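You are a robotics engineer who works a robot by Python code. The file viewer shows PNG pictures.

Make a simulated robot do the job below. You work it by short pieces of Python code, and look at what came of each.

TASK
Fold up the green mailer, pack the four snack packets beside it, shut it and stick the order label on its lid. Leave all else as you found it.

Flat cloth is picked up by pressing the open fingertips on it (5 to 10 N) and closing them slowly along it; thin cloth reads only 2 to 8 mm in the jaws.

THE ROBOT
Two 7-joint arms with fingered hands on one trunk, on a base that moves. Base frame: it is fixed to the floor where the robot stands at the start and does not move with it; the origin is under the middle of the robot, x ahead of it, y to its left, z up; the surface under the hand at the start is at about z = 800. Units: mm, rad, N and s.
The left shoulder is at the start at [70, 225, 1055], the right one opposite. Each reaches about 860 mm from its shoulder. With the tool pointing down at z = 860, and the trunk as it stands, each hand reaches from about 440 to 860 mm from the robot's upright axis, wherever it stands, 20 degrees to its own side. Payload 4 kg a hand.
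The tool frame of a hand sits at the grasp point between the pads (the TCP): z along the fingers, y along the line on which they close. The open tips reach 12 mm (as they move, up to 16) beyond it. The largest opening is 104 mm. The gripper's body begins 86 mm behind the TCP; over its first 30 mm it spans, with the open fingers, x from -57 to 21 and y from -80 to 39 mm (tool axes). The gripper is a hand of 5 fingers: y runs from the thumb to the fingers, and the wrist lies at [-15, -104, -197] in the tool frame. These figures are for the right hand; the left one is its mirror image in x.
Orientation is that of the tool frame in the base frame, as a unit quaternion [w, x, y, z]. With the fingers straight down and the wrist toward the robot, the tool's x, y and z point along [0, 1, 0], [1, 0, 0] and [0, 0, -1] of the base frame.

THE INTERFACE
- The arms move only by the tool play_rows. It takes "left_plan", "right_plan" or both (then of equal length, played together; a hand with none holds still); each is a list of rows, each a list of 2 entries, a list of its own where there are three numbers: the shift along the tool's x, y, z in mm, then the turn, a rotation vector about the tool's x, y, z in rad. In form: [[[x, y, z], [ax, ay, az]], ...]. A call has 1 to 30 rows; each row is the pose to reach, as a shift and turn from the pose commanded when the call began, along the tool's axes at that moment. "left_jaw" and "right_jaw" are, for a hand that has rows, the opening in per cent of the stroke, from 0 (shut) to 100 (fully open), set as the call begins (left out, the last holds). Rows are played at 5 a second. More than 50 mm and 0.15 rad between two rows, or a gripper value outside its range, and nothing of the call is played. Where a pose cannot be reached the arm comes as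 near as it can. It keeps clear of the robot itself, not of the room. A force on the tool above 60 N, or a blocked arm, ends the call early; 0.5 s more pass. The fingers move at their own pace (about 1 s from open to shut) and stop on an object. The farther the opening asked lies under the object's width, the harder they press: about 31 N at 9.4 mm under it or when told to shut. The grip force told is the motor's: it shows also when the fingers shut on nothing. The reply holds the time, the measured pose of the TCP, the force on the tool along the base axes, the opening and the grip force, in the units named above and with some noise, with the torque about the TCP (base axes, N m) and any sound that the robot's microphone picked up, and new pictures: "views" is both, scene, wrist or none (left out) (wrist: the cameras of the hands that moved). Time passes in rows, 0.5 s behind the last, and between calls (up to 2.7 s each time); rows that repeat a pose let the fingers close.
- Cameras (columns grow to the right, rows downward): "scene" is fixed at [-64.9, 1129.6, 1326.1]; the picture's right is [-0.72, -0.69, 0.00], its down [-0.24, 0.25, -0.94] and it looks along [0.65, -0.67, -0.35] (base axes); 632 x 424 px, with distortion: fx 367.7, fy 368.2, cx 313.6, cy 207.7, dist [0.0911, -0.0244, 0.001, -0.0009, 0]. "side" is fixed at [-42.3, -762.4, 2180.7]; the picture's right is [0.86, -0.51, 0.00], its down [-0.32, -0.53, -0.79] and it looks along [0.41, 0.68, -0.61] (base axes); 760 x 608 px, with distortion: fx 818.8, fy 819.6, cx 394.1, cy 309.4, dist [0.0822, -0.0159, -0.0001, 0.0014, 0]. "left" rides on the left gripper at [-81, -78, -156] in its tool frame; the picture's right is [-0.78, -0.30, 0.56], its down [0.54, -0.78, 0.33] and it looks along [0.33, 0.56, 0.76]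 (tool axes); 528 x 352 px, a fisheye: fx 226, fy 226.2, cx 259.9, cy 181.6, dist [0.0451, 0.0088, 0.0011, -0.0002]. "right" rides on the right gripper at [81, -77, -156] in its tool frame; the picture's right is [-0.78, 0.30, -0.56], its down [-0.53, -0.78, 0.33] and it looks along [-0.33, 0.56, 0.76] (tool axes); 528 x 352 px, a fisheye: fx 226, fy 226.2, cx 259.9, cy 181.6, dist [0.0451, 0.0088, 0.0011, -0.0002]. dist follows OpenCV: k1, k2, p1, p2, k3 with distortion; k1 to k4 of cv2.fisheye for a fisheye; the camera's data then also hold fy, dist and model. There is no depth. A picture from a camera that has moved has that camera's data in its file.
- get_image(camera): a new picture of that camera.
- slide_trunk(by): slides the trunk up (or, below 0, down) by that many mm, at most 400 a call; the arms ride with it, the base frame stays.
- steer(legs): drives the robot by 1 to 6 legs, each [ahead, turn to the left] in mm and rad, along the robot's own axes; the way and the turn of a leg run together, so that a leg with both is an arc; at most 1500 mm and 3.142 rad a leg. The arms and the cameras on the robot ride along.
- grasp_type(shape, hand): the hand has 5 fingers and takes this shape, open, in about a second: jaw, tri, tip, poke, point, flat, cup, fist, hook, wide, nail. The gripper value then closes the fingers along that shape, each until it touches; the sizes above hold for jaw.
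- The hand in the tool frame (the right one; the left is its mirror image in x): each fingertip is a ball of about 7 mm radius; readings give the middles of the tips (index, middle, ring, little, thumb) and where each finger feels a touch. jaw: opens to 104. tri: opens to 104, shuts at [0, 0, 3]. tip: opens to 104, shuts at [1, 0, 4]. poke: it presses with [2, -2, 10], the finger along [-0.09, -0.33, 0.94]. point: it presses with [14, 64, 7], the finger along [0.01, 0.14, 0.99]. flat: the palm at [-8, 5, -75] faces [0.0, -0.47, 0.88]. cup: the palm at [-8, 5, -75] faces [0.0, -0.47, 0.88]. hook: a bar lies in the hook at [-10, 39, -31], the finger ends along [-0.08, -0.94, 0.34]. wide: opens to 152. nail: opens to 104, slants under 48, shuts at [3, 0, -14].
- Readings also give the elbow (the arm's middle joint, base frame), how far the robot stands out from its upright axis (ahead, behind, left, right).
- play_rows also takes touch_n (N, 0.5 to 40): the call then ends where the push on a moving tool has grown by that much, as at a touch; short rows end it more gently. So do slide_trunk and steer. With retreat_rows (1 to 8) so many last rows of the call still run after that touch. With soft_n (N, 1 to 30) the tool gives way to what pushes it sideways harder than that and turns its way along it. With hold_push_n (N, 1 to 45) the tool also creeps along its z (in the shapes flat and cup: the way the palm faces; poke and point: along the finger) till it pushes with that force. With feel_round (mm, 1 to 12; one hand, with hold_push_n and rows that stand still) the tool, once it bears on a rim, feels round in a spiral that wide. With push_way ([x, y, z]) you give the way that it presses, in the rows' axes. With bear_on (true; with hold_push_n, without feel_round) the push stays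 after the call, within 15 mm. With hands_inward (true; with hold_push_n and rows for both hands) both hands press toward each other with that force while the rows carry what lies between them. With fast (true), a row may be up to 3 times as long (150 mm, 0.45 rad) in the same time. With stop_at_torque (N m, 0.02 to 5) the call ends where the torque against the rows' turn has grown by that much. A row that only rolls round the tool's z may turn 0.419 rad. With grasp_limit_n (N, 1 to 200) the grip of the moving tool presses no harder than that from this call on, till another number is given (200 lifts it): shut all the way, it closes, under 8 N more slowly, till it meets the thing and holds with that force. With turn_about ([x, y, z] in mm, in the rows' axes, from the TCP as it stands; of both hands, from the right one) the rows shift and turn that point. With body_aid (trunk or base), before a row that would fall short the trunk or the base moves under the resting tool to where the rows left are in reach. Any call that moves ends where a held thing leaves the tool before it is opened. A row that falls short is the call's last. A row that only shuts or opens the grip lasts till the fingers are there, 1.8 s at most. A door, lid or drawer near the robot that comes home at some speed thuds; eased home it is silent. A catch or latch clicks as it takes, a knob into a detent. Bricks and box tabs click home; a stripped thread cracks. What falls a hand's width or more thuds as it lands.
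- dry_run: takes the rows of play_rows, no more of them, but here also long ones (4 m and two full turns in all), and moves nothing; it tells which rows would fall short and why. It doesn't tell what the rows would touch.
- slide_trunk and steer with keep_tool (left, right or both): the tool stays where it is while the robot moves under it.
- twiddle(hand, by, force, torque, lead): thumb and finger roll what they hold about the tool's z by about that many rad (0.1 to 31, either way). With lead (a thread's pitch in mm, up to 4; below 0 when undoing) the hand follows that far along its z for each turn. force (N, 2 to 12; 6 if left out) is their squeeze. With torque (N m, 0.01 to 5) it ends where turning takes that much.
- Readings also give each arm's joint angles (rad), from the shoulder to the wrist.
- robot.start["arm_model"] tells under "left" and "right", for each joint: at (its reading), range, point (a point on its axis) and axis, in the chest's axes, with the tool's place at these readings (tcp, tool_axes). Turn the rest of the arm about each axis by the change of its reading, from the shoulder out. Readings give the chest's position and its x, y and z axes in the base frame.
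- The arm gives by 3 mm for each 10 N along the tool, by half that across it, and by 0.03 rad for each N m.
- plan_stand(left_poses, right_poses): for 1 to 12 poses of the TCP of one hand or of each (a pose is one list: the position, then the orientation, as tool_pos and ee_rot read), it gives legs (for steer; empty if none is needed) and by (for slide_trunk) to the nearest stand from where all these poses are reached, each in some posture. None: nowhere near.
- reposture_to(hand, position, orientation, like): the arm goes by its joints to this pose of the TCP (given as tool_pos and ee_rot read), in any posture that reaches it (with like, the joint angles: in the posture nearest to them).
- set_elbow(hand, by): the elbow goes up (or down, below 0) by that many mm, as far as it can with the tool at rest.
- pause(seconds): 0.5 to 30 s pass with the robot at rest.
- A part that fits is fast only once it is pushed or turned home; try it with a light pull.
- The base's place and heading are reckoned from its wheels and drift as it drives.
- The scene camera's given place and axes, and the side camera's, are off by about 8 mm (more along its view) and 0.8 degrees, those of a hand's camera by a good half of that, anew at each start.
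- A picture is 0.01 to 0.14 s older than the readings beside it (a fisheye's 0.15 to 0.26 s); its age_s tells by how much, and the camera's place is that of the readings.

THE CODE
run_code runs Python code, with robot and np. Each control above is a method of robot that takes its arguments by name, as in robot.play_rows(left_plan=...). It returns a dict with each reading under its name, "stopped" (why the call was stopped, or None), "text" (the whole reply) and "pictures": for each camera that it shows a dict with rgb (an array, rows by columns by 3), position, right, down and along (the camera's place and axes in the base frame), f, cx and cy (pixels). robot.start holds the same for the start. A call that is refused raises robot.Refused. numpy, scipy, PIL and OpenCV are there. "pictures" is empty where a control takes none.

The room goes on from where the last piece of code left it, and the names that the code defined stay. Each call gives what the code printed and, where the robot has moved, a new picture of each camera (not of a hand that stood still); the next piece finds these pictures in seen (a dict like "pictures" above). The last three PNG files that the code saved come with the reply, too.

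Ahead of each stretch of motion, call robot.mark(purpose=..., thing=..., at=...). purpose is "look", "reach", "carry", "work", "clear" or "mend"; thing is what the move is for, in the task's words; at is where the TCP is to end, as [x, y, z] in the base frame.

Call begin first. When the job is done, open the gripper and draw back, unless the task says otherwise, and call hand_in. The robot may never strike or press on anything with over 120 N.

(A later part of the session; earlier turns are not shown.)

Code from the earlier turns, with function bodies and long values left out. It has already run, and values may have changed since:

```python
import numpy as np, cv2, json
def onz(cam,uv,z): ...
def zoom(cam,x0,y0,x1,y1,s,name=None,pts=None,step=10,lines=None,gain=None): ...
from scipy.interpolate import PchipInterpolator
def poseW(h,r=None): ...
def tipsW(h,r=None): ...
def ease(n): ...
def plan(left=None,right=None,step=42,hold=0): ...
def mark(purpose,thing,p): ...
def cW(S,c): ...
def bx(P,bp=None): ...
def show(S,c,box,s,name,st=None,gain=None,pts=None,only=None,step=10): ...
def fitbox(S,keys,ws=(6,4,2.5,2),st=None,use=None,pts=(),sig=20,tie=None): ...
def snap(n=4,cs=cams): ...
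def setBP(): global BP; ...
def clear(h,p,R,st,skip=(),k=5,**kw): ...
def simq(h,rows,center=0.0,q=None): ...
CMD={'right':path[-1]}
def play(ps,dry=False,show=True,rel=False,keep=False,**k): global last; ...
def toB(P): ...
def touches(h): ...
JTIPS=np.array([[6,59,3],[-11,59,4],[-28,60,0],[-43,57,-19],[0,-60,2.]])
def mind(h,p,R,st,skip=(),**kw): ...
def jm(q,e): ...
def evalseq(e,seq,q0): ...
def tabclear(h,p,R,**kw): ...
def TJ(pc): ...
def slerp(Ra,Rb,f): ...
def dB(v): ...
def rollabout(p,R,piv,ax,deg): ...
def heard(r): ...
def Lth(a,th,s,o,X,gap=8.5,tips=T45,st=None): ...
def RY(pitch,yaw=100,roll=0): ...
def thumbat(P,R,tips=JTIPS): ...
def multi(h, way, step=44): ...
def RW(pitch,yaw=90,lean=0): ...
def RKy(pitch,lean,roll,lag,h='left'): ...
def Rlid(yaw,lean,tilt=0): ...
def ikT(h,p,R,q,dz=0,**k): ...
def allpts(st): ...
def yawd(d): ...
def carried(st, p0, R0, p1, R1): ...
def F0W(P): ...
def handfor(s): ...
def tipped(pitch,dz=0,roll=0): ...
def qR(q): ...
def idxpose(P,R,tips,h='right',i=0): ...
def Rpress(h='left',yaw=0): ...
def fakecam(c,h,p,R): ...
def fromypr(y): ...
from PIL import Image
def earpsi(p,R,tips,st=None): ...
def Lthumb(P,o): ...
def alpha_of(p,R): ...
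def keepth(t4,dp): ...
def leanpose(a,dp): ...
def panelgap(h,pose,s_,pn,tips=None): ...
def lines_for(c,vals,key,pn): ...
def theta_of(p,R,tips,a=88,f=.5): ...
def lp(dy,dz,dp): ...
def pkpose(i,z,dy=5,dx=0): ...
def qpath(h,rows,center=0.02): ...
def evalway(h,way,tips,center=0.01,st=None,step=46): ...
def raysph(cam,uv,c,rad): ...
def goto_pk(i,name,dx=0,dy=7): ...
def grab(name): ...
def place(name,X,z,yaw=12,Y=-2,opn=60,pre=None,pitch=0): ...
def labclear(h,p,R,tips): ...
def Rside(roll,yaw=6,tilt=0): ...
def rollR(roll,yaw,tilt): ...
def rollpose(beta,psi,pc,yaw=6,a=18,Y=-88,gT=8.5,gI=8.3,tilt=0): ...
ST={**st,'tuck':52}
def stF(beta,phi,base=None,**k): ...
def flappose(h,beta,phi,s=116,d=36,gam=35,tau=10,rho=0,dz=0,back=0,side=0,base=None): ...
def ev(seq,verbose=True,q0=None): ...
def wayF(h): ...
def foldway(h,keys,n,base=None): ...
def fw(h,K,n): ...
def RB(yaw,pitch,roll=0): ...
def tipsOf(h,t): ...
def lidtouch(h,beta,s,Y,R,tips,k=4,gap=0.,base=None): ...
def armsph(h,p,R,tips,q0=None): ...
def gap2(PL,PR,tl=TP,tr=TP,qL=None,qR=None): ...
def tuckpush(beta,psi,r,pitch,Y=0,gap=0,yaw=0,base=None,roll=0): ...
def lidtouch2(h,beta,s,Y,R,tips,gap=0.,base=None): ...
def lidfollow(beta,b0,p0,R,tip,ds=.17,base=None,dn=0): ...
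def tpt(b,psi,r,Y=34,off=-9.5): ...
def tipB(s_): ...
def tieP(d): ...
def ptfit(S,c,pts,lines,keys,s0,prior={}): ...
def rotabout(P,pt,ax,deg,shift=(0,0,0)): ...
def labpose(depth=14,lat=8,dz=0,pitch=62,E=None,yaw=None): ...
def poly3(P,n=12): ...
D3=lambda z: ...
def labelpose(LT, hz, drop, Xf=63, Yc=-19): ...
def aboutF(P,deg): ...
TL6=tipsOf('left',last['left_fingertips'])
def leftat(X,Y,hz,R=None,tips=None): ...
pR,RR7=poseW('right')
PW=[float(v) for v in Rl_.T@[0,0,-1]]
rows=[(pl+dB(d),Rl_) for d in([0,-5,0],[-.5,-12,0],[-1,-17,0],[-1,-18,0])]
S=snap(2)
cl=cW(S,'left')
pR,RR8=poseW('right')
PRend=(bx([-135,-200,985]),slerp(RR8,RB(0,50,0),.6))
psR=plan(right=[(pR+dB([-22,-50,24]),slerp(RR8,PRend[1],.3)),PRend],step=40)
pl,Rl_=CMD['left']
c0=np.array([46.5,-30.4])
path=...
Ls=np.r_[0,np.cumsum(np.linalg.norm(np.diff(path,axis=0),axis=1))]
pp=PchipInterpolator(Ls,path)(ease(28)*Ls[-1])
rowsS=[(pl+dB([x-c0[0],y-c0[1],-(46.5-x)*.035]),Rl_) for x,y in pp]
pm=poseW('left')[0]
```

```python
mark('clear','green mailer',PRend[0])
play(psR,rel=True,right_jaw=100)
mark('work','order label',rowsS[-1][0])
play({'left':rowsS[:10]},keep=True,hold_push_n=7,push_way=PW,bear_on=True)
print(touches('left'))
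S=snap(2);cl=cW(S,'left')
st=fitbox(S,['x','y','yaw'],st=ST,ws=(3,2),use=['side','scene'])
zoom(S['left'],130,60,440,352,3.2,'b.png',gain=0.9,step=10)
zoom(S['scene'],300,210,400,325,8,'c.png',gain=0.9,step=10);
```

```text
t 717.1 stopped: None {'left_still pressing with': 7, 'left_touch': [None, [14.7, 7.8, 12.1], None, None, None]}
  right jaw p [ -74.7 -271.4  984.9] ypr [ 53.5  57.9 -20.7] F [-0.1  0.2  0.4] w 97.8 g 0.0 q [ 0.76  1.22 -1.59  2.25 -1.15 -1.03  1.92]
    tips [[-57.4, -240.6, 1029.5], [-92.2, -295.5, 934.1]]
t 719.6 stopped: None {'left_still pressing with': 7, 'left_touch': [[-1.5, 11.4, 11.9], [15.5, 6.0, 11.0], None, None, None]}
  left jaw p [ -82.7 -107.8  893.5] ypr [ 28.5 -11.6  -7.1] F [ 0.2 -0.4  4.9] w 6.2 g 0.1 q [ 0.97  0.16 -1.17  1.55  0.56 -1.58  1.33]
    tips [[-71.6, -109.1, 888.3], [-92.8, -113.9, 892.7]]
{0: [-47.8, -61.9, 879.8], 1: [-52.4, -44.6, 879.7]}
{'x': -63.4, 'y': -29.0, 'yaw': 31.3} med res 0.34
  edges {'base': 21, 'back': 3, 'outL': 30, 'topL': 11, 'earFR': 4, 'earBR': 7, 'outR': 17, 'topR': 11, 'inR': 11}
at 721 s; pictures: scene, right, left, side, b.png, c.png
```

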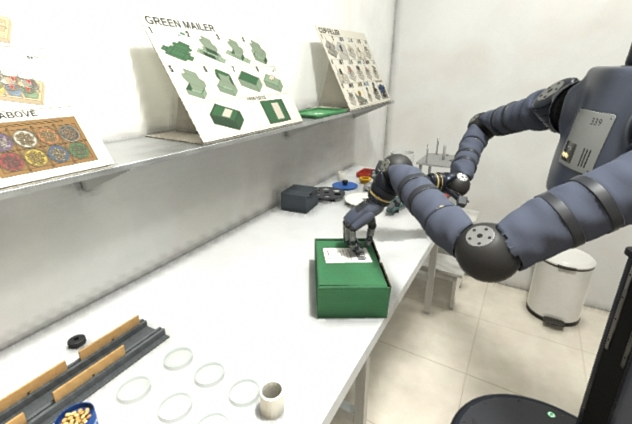

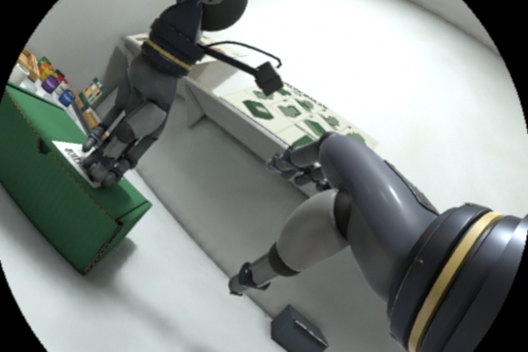

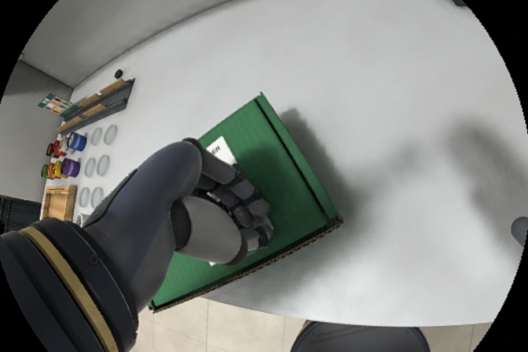

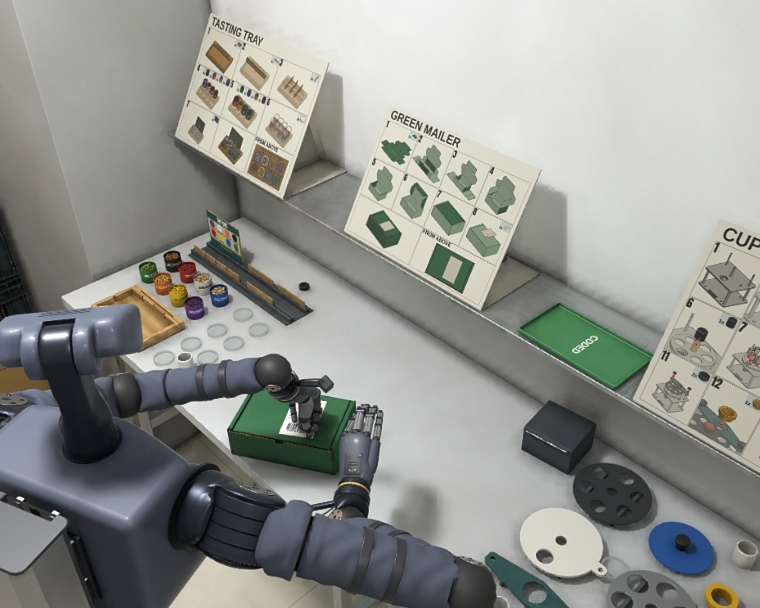

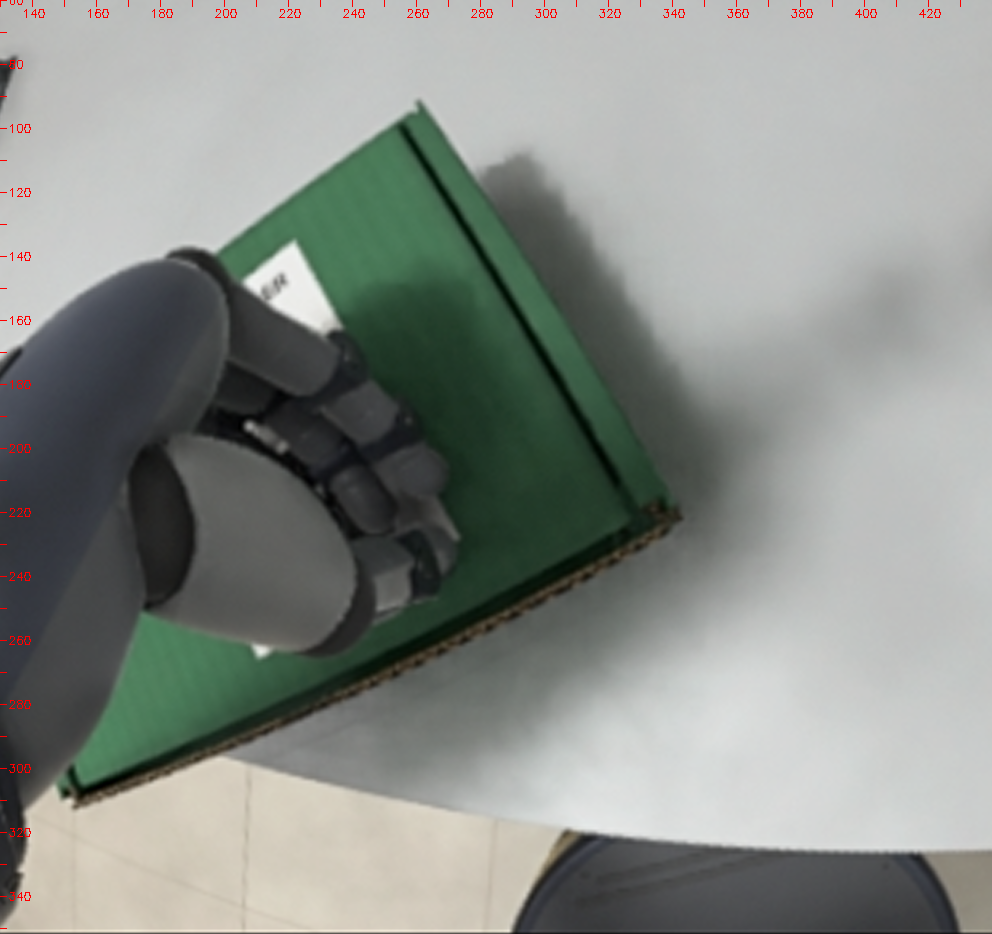

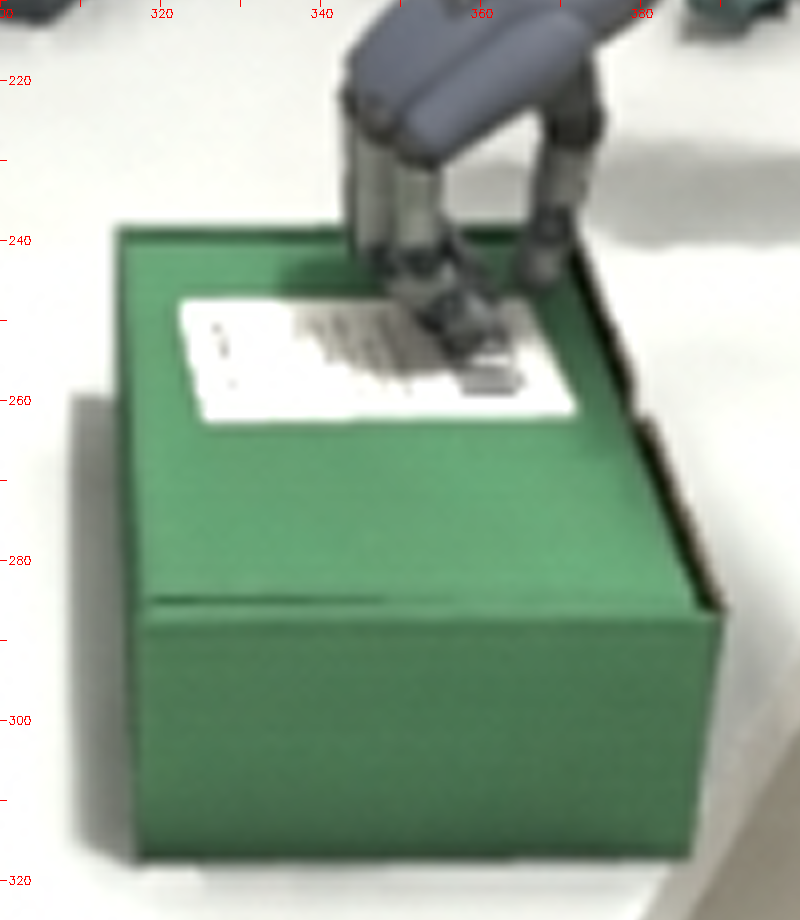

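```python
S=snap(3);cl=cW(S,'left')
st=fitbox(S,['x','y','yaw'],st={**ST,'x':-75,'y':-35},ws=(6,4,3,2),use=['side','scene'])
ST.update({k:float(st[k]) for k in('x','y','yaw')});setBP()
print([bx([a,b,800]).round(0) for a in(-79,79) for b in(-122,122)])
cc=cW(S,'scene');cs=cW(S,'side')
print('label',[toB(onz(cc,uv,880))[0].round(1) for uv in((322.3,247.3),(325,262.7),(372,261.7))],toB(onz(cl,(222,135),880)).round(1),toB(onz(cl,(260.5,91),882)).round(1))
print(touches('left'),toB(tipsW('left')).round(1))
c=show(S,'side',(210,365,380,490),5,'c.png',st=st,gain=.8,only=['base','outL','outR','front','lid'])
```

```text
{'x': -73.7, 'y': -34.5, 'yaw': 30.7} med res 0.37
  edges {'base': 77, 'front': 64, 'back': 52, 'lid': 35, 'earFL': 17, 'outL': 58, 'topL': 13, 'earFR': 4, 'earBR': 15, 'outR': 28, 'flapL': 1, 'earBL': 9, 'flapR': 1, 'topR': 11, 'inR': 11}
[array([ -79., -180.,  800.]), array([-204.,   30.,  800.]), array([ 57., -99., 800.]), array([-68., 111., 800.])]
label [array([ 59.3, -67.3, 880. ]), array([ 55.9,  14.1, 880. ]), array([-59.3,  10.9, 880. ])] [[ 59.9 -58.9 880. ]] [[  78.5 -120.6  882. ]]
{0: [-36.5, -61.7, 879.8], 1: [-41.4, -44.5, 879.7]} [[-36.3 -65.2 888.3]
 [-36.5 -49.3 887.7]
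 [-34.2 -31.3 887.8]
 [-29.6 -15.7 897.1]
 [-57.  -58.4 892.7]]
at 721 s; pictures: c.png
```

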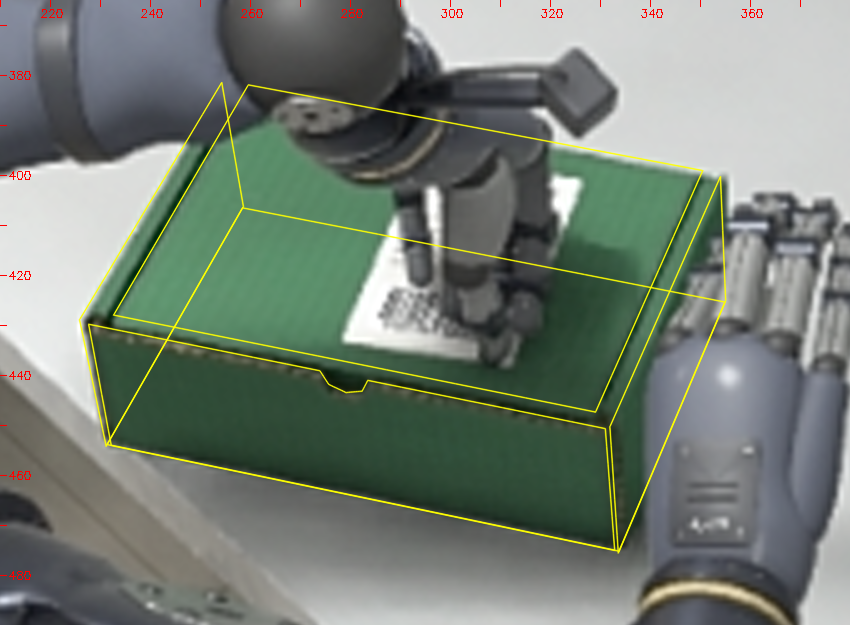

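```python
pl,Rl_=CMD['left'];c0=np.array([-41.4,-44.5])
def strokes(path,n):
    path=np.array(path,float);Ls=np.r_[0,np.cumsum(np.linalg.norm(np.diff(path,axis=0),axis=1))]
    return PchipInterpolator(Ls,path)(ease(n)*Ls[-1])
pp=np.vstack([[(-46,-45),(-52,-45),(-53,-36)],strokes([(-53,-36),(-52,-27),(-42,-24),(0,-22),(48,-19)],8)])
rows=[(pl+dB([x-c0[0],y-c0[1],(x-c0[0])*.025]),Rl_) for x,y in pp]
mark('work','order label',rows[-1][0])
play({'left':rows},keep=True,hold_push_n=9,push_way=PW,bear_on=True)
S=snap(2);cl=cW(S,'left')
st=fitbox(S,['x','y','yaw'],st=ST,ws=(9,6,4,3,2),use=['side','scene'])
print(touches('left'))
zoom(S['left'],130,60,440,352,3.2,'b.png',gain=0.9,step=10)
b=show(S,'scene',(295,210,410,330),7,'c.png',st=st,gain=.8,only=['base','outL','front'])
```

```text
t 723.7 stopped: None {'left_still pressing with': 9, 'left_touch': [[-2.5, 11.8, 12.0], [14.8, 5.8, 10.5], None, None, None]}
  left jaw p [-20.5 -41.  894.1] ypr [ 28.5 -11.7  -7.1] F [-3.3 -2.5  9.2] w 6.5 g 0.0 q [ 1.04  0.16 -1.09  1.26  0.62 -1.42  1.1 ]
    tips [[-9.4, -42.3, 888.9], [-30.6, -47.0, 893.3]]
{'x': -73.0, 'y': -35.0, 'yaw': 30.9} med res 0.45
  edges {'base': 83, 'front': 70, 'back': 52, 'lid': 35, 'earFL': 17, 'outL': 64, 'topL': 18, 'earFR': 7, 'earBR': 10, 'outR': 27, 'earBL': 9, 'topR': 13, 'inR': 14}
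{0: [51.4, -37.1, 880.4], 1: [46.1, -19.5, 880.9]}
at 724 s; pictures: scene, left, side, b.png, c.png
```

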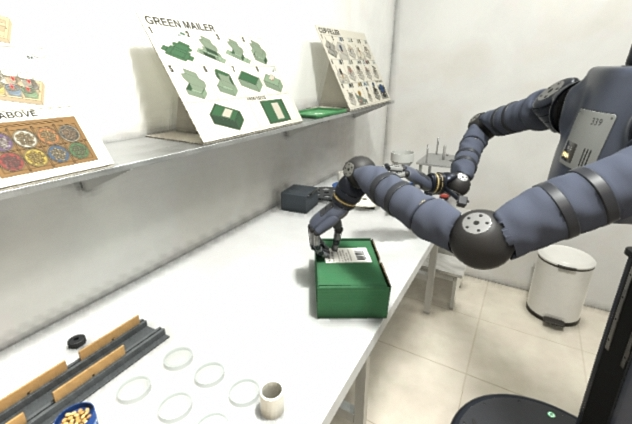

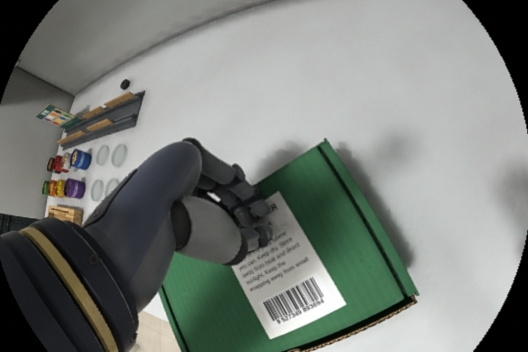

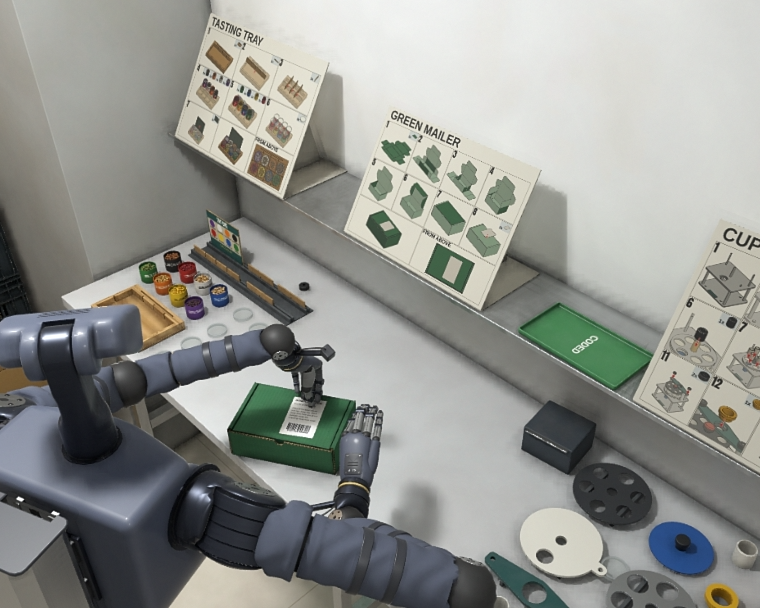

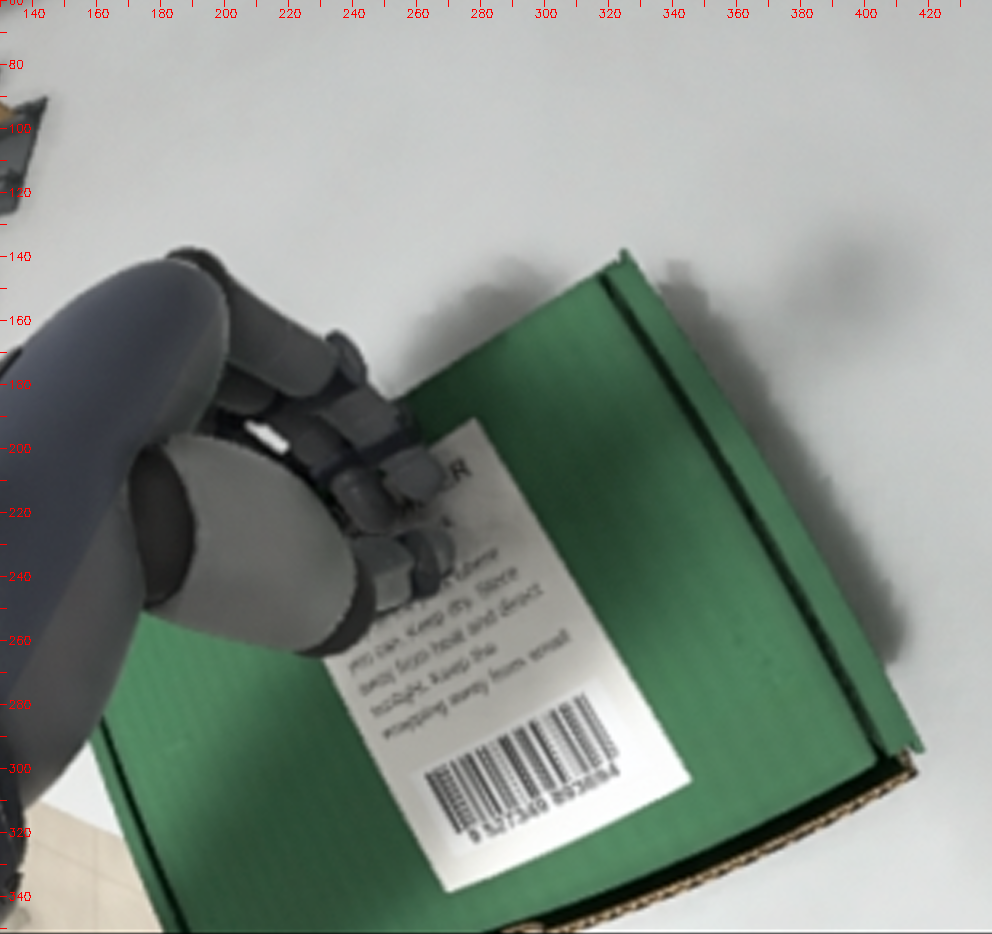

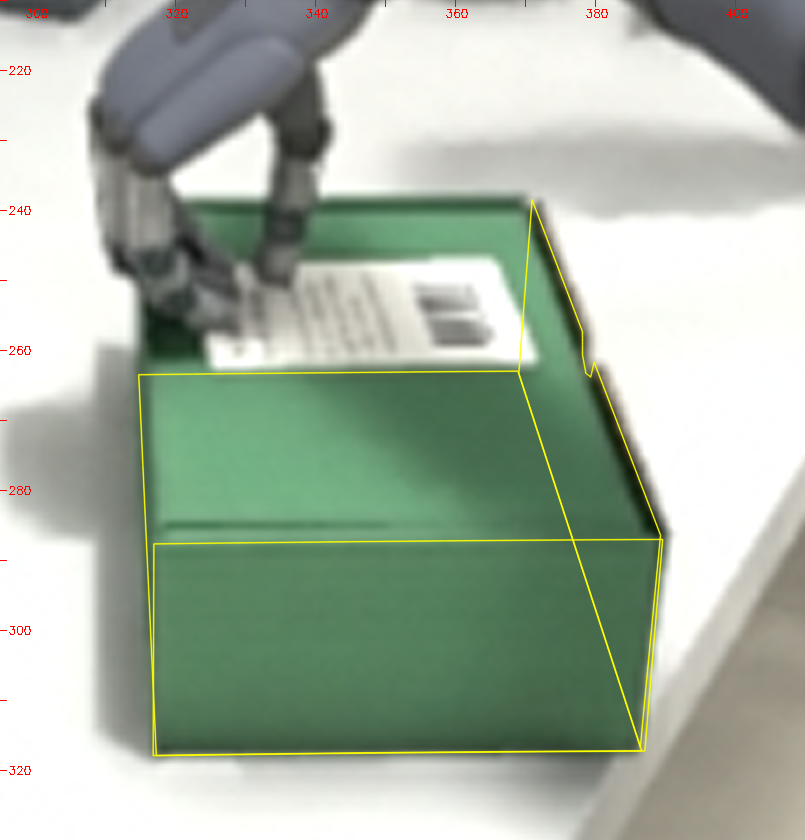

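```python
ST.update({k:float(st[k]) for k in('x','y','yaw')});setBP()
pl,Rl_=CMD['left'];c0=np.array(touches('left')[1][:2])
pp=np.vstack([[(48,-13),(50,-2),(49,7)],strokes([(49,7),(40,8),(0,5),(-54,2)],9)])
rows=[(pl+dB([x-c0[0],y-c0[1],(x-c0[0])*.02]),Rl_) for x,y in pp]
mark('work','order label',rows[-1][0])
play({'left':rows+[rows[-1]]},keep=True,hold_push_n=7,push_way=PW,bear_on=True)
S=snap(3);cl=cW(S,'left')
st=fitbox(S,['x','y','yaw'],st={**ST,'x':ST['x']-4,'y':ST['y']-2},ws=(9,6,4,3,2),use=['side','scene'])
ST.update({k:float(st[k]) for k in('x','y','yaw')});setBP()
print(touches('left'),[bx([a,b,800]).round(0) for a in(-79,79) for b in(-122,122)])
zoom(S['left'],130,60,440,352,3.2,'b.png',gain=0.9,step=10)
b=show(S,'scene',(295,210,410,330),7,'c.png',st=st,gain=.8,only=['base','outL','front'])
```

```text
t 726.6 stopped: None {'left_still pressing with': 7, 'left_touch': [None, [16.0, 7.2, 11.4], None, None, None]}
  left jaw p [-114.3  -73.2  894.3] ypr [ 28.6 -11.4  -7.1] F [1.6 0.1 5.5] w 7.2 g 0.0 q [ 0.9   0.28 -1.11  1.71  0.54 -1.62  1.3 ]
    tips [[-103.2, -74.5, 889.2], [-124.5, -79.3, 893.5]]
{'x': -73.7, 'y': -34.4, 'yaw': 30.9} med res 0.40
  edges {'base': 79, 'front': 60, 'back': 58, 'lid': 41, 'earFL': 17, 'outL': 57, 'topL': 13, 'earFR': 5, 'earBR': 16, 'outR': 30, 'flapL': 1, 'earBL': 9, 'flapR': 1, 'topR': 12, 'inR': 13}
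{1: [-49.8, 1.8, 879.8]} [array([ -79., -180.,  800.]), array([-204.,   30.,  800.]), array([ 57., -99., 800.]), array([-68., 111., 800.])]
at 727 s; pictures: scene, left, side, b.png, c.png
```

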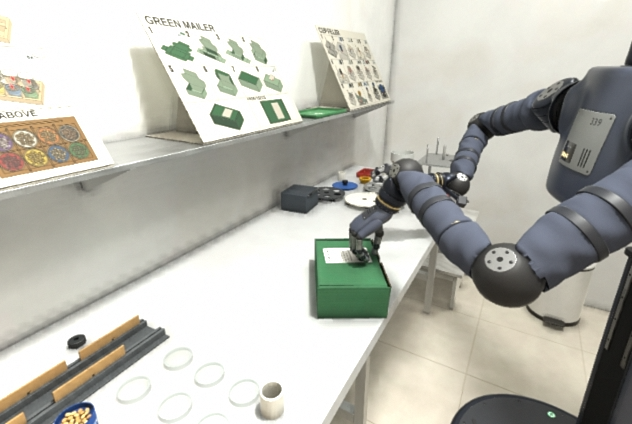

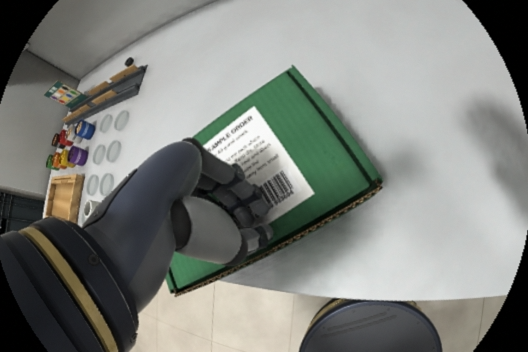

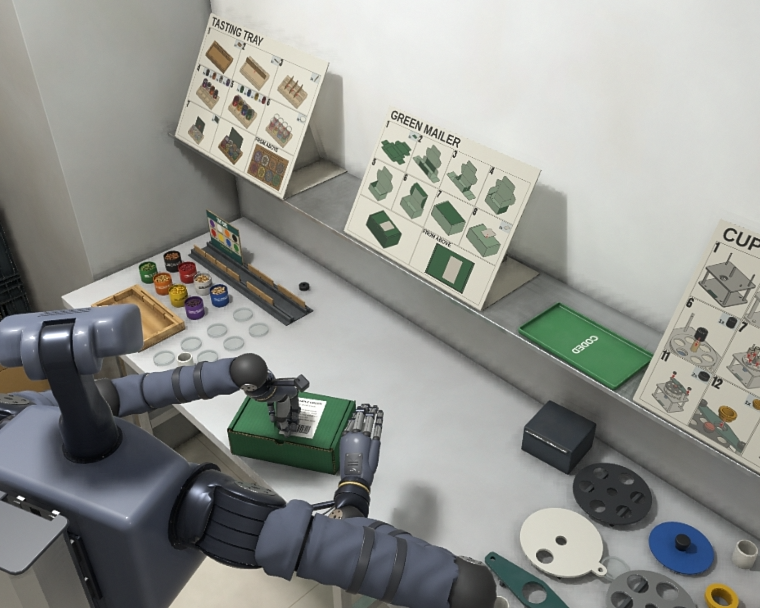

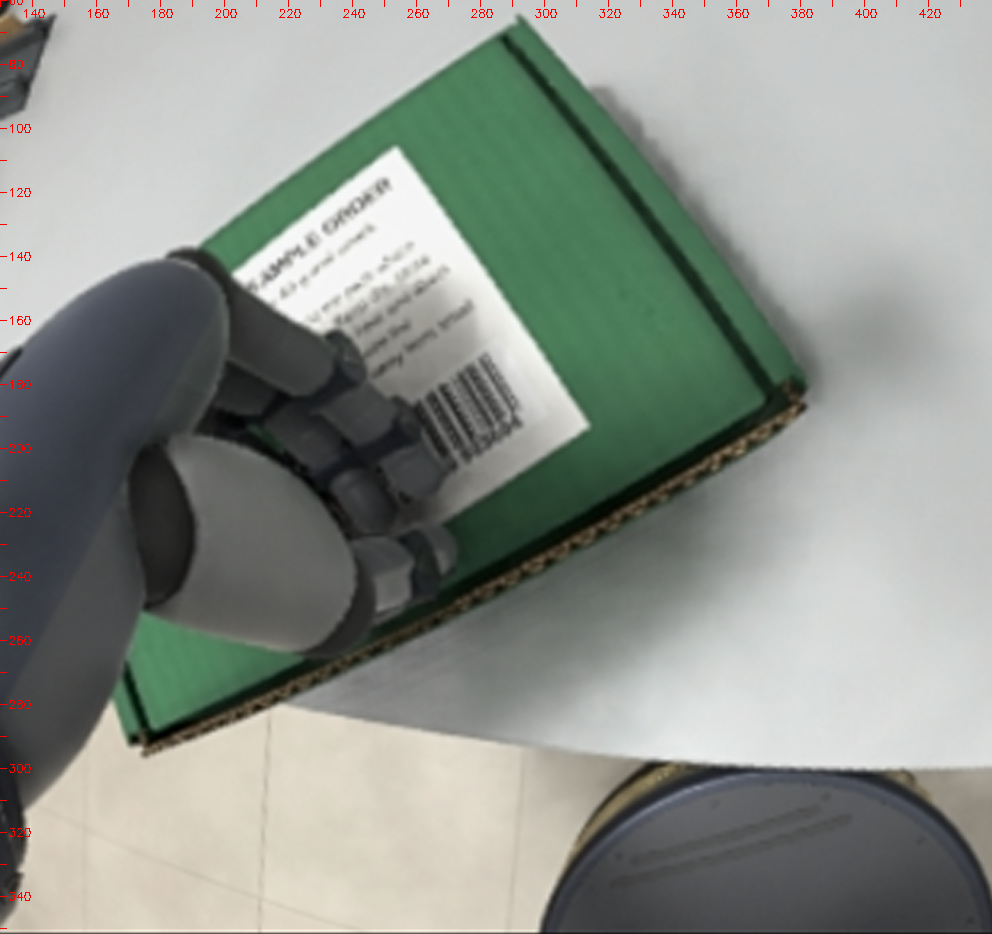

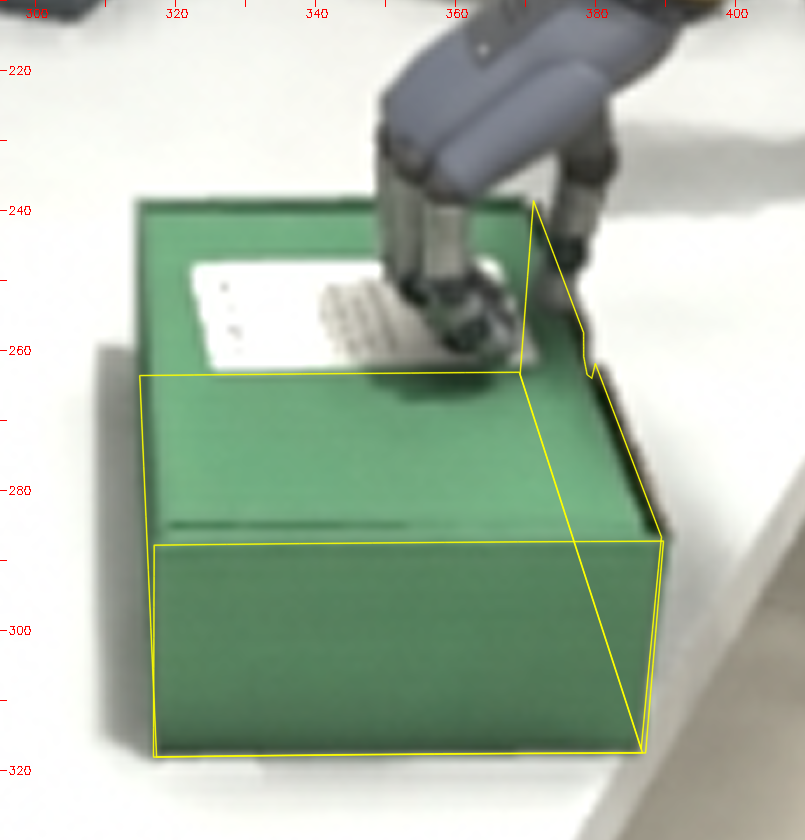

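```python
pL,RLm=poseW('left');Rn=RB(-2,30,-6)
def lt(X,Y,z,R): return bx([X,Y,z])-R@tipsOf('left',TL6)[1],R
wayA=[(pL+dB([-3,0,16]),slerp(RLm,Rn,.08)),lt(-92,20,904,slerp(RLm,Rn,.6)),lt(-106,30,874,slerp(RLm,Rn,.95)),lt(-95,32,858,Rn)]
rA=plan(left=wayA,step=34)['left']
rB=[lt(x,32,858,Rn) for x in(-87,-76,-64,-55,-51)]
qs=simq('left',rA+rB,center=.01)
for (p,R),(q,e,pts) in zip(rA+rB,qs): print(toB(p).round(0),q.round(2),round(e,1),clear('left',p,R,ST,k=3),tabclear('left',p,R),gap2((p,R),poseW('right'),TL6,JTIPS,q,None)[:3])
play({'left':rA+rB},dry=True);
```

```text
[-57. -13. 909.] [ 0.92  0.29 -1.13  1.77  0.52 -1.65  1.34] 0.0 tip2/lid 18 tip1/lid 18 tip0/lid 19 (97, 321) (93, 'cam', 'f0')
[-65. -10. 910.] [ 0.91  0.32 -1.18  1.85  0.43 -1.65  1.39] 0.0 tip2/lid 20 tip1/lid 20 tip0/lid 20 (99, 326) (92, 'cam', 'f0')
[-78.  -5. 910.] [ 0.89  0.35 -1.25  1.94  0.31 -1.67  1.46] 0.0 tip1/lid 20 tip1/tuck 20 tip2/lid 20 (99, 333) (93, 'cam', 'f0')
[-93.   2. 909.] [ 0.87  0.37 -1.32  2.03  0.17 -1.69  1.52] 0.0 tip1/front 19 tip2/front 19 tip0/front 20 (97, 341) (96, 'cam', 'palm')
[-104.    8.  907.] [ 0.85  0.39 -1.39  2.09  0.03 -1.72  1.56] 0.0 tip2/front 22 tip1/front 22 tip0/front 24 (94, 346) (93, 'cam', 'cam')
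[-111.   13.  900.] [ 0.82  0.4  -1.47  2.11 -0.13 -1.73  1.6 ] 0.0 tip2/front 22 tip1/front 22 tip0/front 23 (87, 351) (73, 'cam', 'cam')
[-117.   17.  886.] [ 0.77  0.4  -1.55  2.1  -0.31 -1.72  1.64] 0.0 tip2/front 20 tip1/front 21 tip0/front 21 (71, 355) (56, 'cam', 'cam')
[-115.   19.  868.] [ 0.73  0.41 -1.6   2.05 -0.44 -1.68  1.68] 0.0 f2/front 15 tip2/front 15 tip0/front 17 (53, 354) (51, 'cam', 'cam')
[-107.   20.  858.] [ 0.71  0.41 -1.59  2.   -0.47 -1.64  1.69] 0.0 f2/front 5 tip2/front 5 f0/front 9 (42, 348) (55, 'cam', 'cam')
[-99.  20. 858.] [ 0.7   0.42 -1.56  1.99 -0.47 -1.61  1.68] 0.0 f2/front -3 tip2/front -3 f0/front 1 (42, 343) (59, 'cam', 'cam')
[-88.  20. 858.] [ 0.7   0.42 -1.53  1.97 -0.46 -1.58  1.67] 0.0 f1/front -9 tip1/front -9 f0/front -8 (42, 336) (65, 'cam', 'cam')
[-76.  20. 858.] [ 0.7   0.42 -1.51  1.95 -0.45 -1.54  1.65] 0.0 f1/lid -9 tip1/lid -9 f2/lid -8 (42, 328) (73, 'cam', 'cam')
[-67.  20. 858.] [ 0.7   0.43 -1.48  1.93 -0.44 -1.51  1.64] 0.0 f1/lid -9 tip1/lid -9 f2/lid -8 (42, 323) (79, 'cam', 'cam')
[-63.  20. 858.] [ 0.69  0.42 -1.47  1.92 -0.44 -1.5   1.63] 0.0 f1/lid -9 tip1/lid -9 f2/lid -8 (42, 320) (81, 'cam', 'cam')
14 rows: every row is in reach
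at 727 s; pictures: scene, side
```

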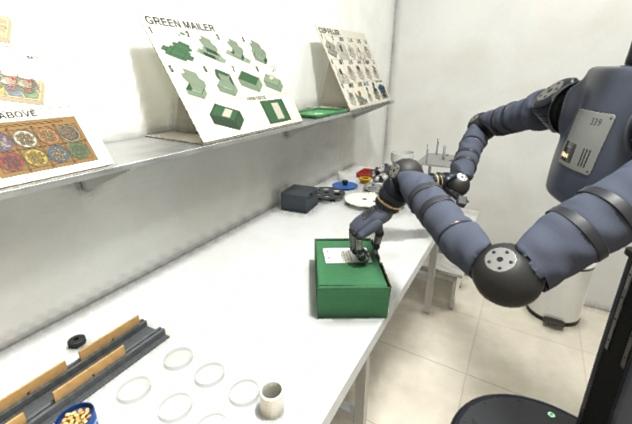

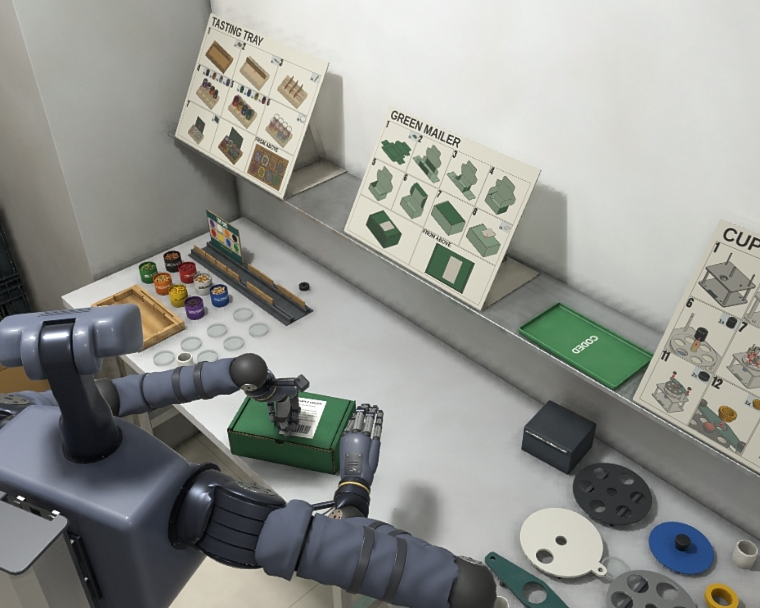

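```python
mark('work','green mailer',rB[-1][0])
play({'left':rA+rB})
print(touches('left'))
pL,RLm=poseW('left')
PLend=(bx([-125,190,990]),RB(-2,22,-12))
ps=plan(left=[(pL+dB([-30,6,10]),RLm),(bx([-122,75,915]),slerp(RLm,PLend[1],.4)),PLend],step=42)
stn={**ST,'x':ST['x']+31,'y':ST['y']+18}
print([(round(mind('left',p,R,stn,tips=TJ(min(6+25*(i+1),100)))[0]),tabclear('left',p,R,tips=JTIPS)) for i,(p,R) in enumerate(ps['left'])])
psL=ps
S=snap(2)
st=fitbox(S,['x','y','yaw'],st={**stn,'yaw':28},ws=(12,9,6,4,3,2),use=['side','scene'])
b=show(S,'scene',(280,210,410,330),6,'c.png',st=st,gain=.8,only=['base','outL','front'])
```

```text
t 729.7 stopped: None {'left_touch': [None, [11.8, 36.3, -8.6], None, None, None]}
  left jaw p [-139.9  -50.   854.8] ypr [28.8 29.4 -6.1] F [-1.1 -1.1  0.4] w 7.1 g 0.1 q [ 0.78  0.43 -1.56  1.92 -0.39 -1.53  1.71]
    tips [[-127.8, -50.6, 856.8], [-147.0, -54.4, 846.4]]
{1: [-36.4, 32.2, 879.0]}
[(8, (22, 313)), (22, (48, 315)), (41, (84, 303)), (65, (118, 288)), (85, (149, 271)), (109, (177, 252)), (127, (195, 236)), (137, (203, 228))]
{'x': -37.2, 'y': -19.8, 'yaw': 23.9} med res 0.45
  edges {'base': 47, 'front': 46, 'back': 68, 'lid': 54, 'outL': 52, 'topL': 18, 'earFR': 7, 'earBR': 8, 'outR': 31, 'earFL': 9, 'earBL': 7, 'topR': 18, 'inR': 18}
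at 730 s; pictures: scene, left, side, c.png
```

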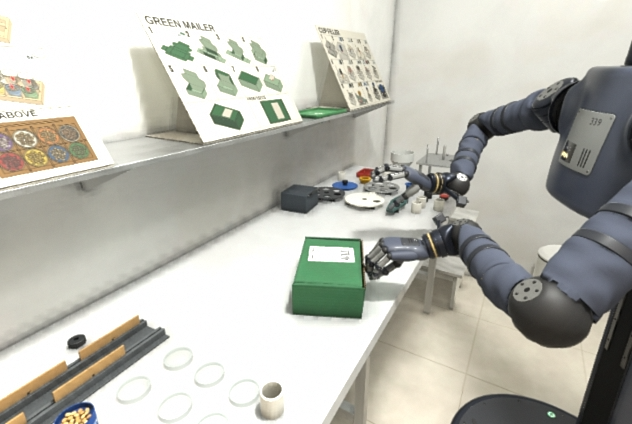

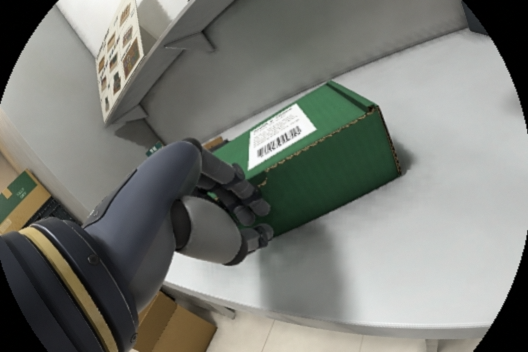

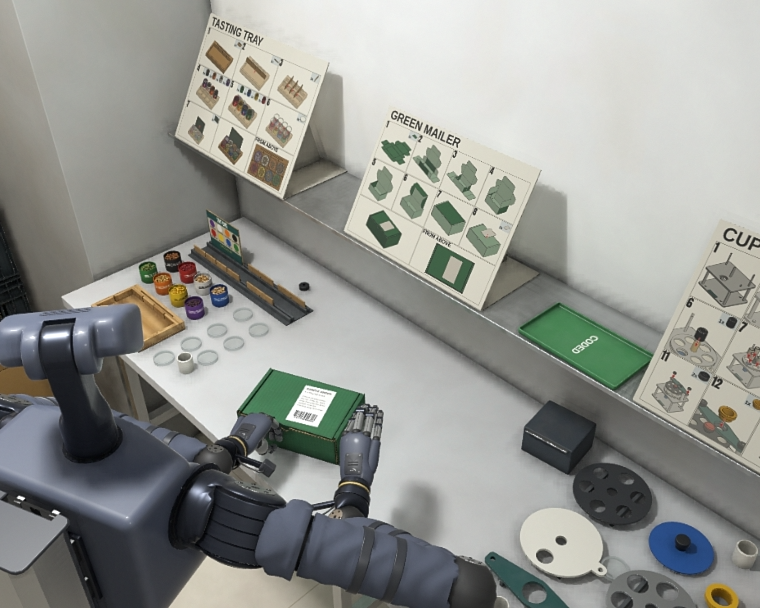

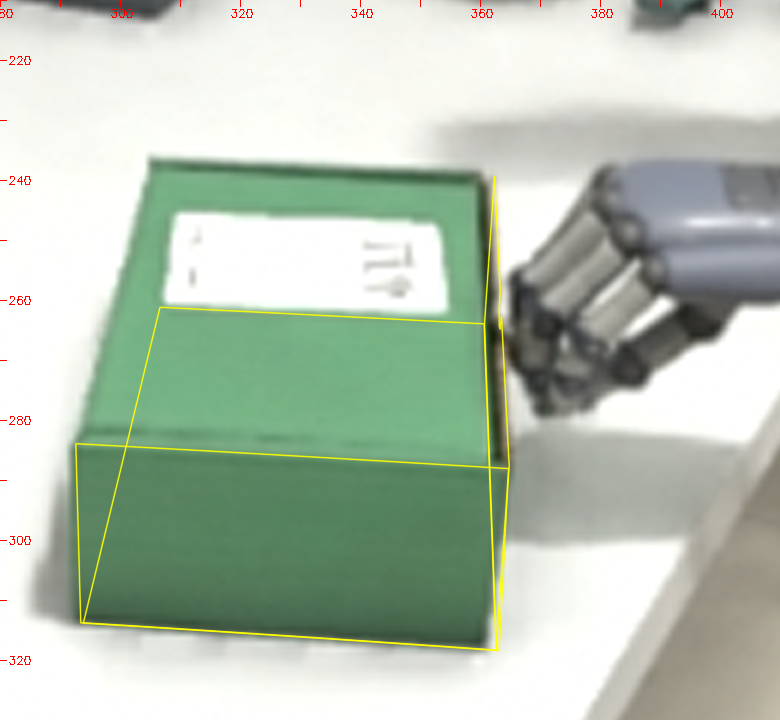

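```python
ST.update({k:float(st[k]) for k in('x','y','yaw')});setBP()
mark('clear','green mailer',PLend[0])
play({'left':psL['left'][:2]},rel=True,show=False)
play({'left':psL['left'][2:]},keep=True,left_jaw=100)
S=snap(5)
zoom(S['side'],215,350,385,480,6,'a.png',gain=0.85,step=0)
zoom(S['scene'],280,220,390,330,8,'b.png',gain=0.85,step=0)
Image.fromarray(np.hstack([zoom(S['left'],230,120,528,352,2.6,None,gain=.75,step=0),zoom(S['right'],0,60,200,292,2.6,None,gain=.75,step=0)[:603]])).save('c.png')
```

```text
t 732.0 stopped: None {'left hand out of reach, approached as far as the arm can': 'row 4 (row 4: joint 4 at its end (1 is at the shoulder); short by 30.0 mm and 0.017 rad)'}
  left jaw p [-246.9   10.5  957.2] ypr [ 28.9  24.4 -10.1] F [ 0.3 -0.3  0.6] w 98.6 g 0.0 q [ 0.81  0.84 -1.45  2.51 -0.18 -1.63  1.65]
    tips [[-196.3, 29.9, 979.0], [-294.1, -16.2, 931.7]]
at 732 s; pictures: scene, left, side, a.png, b.png, c.png
```

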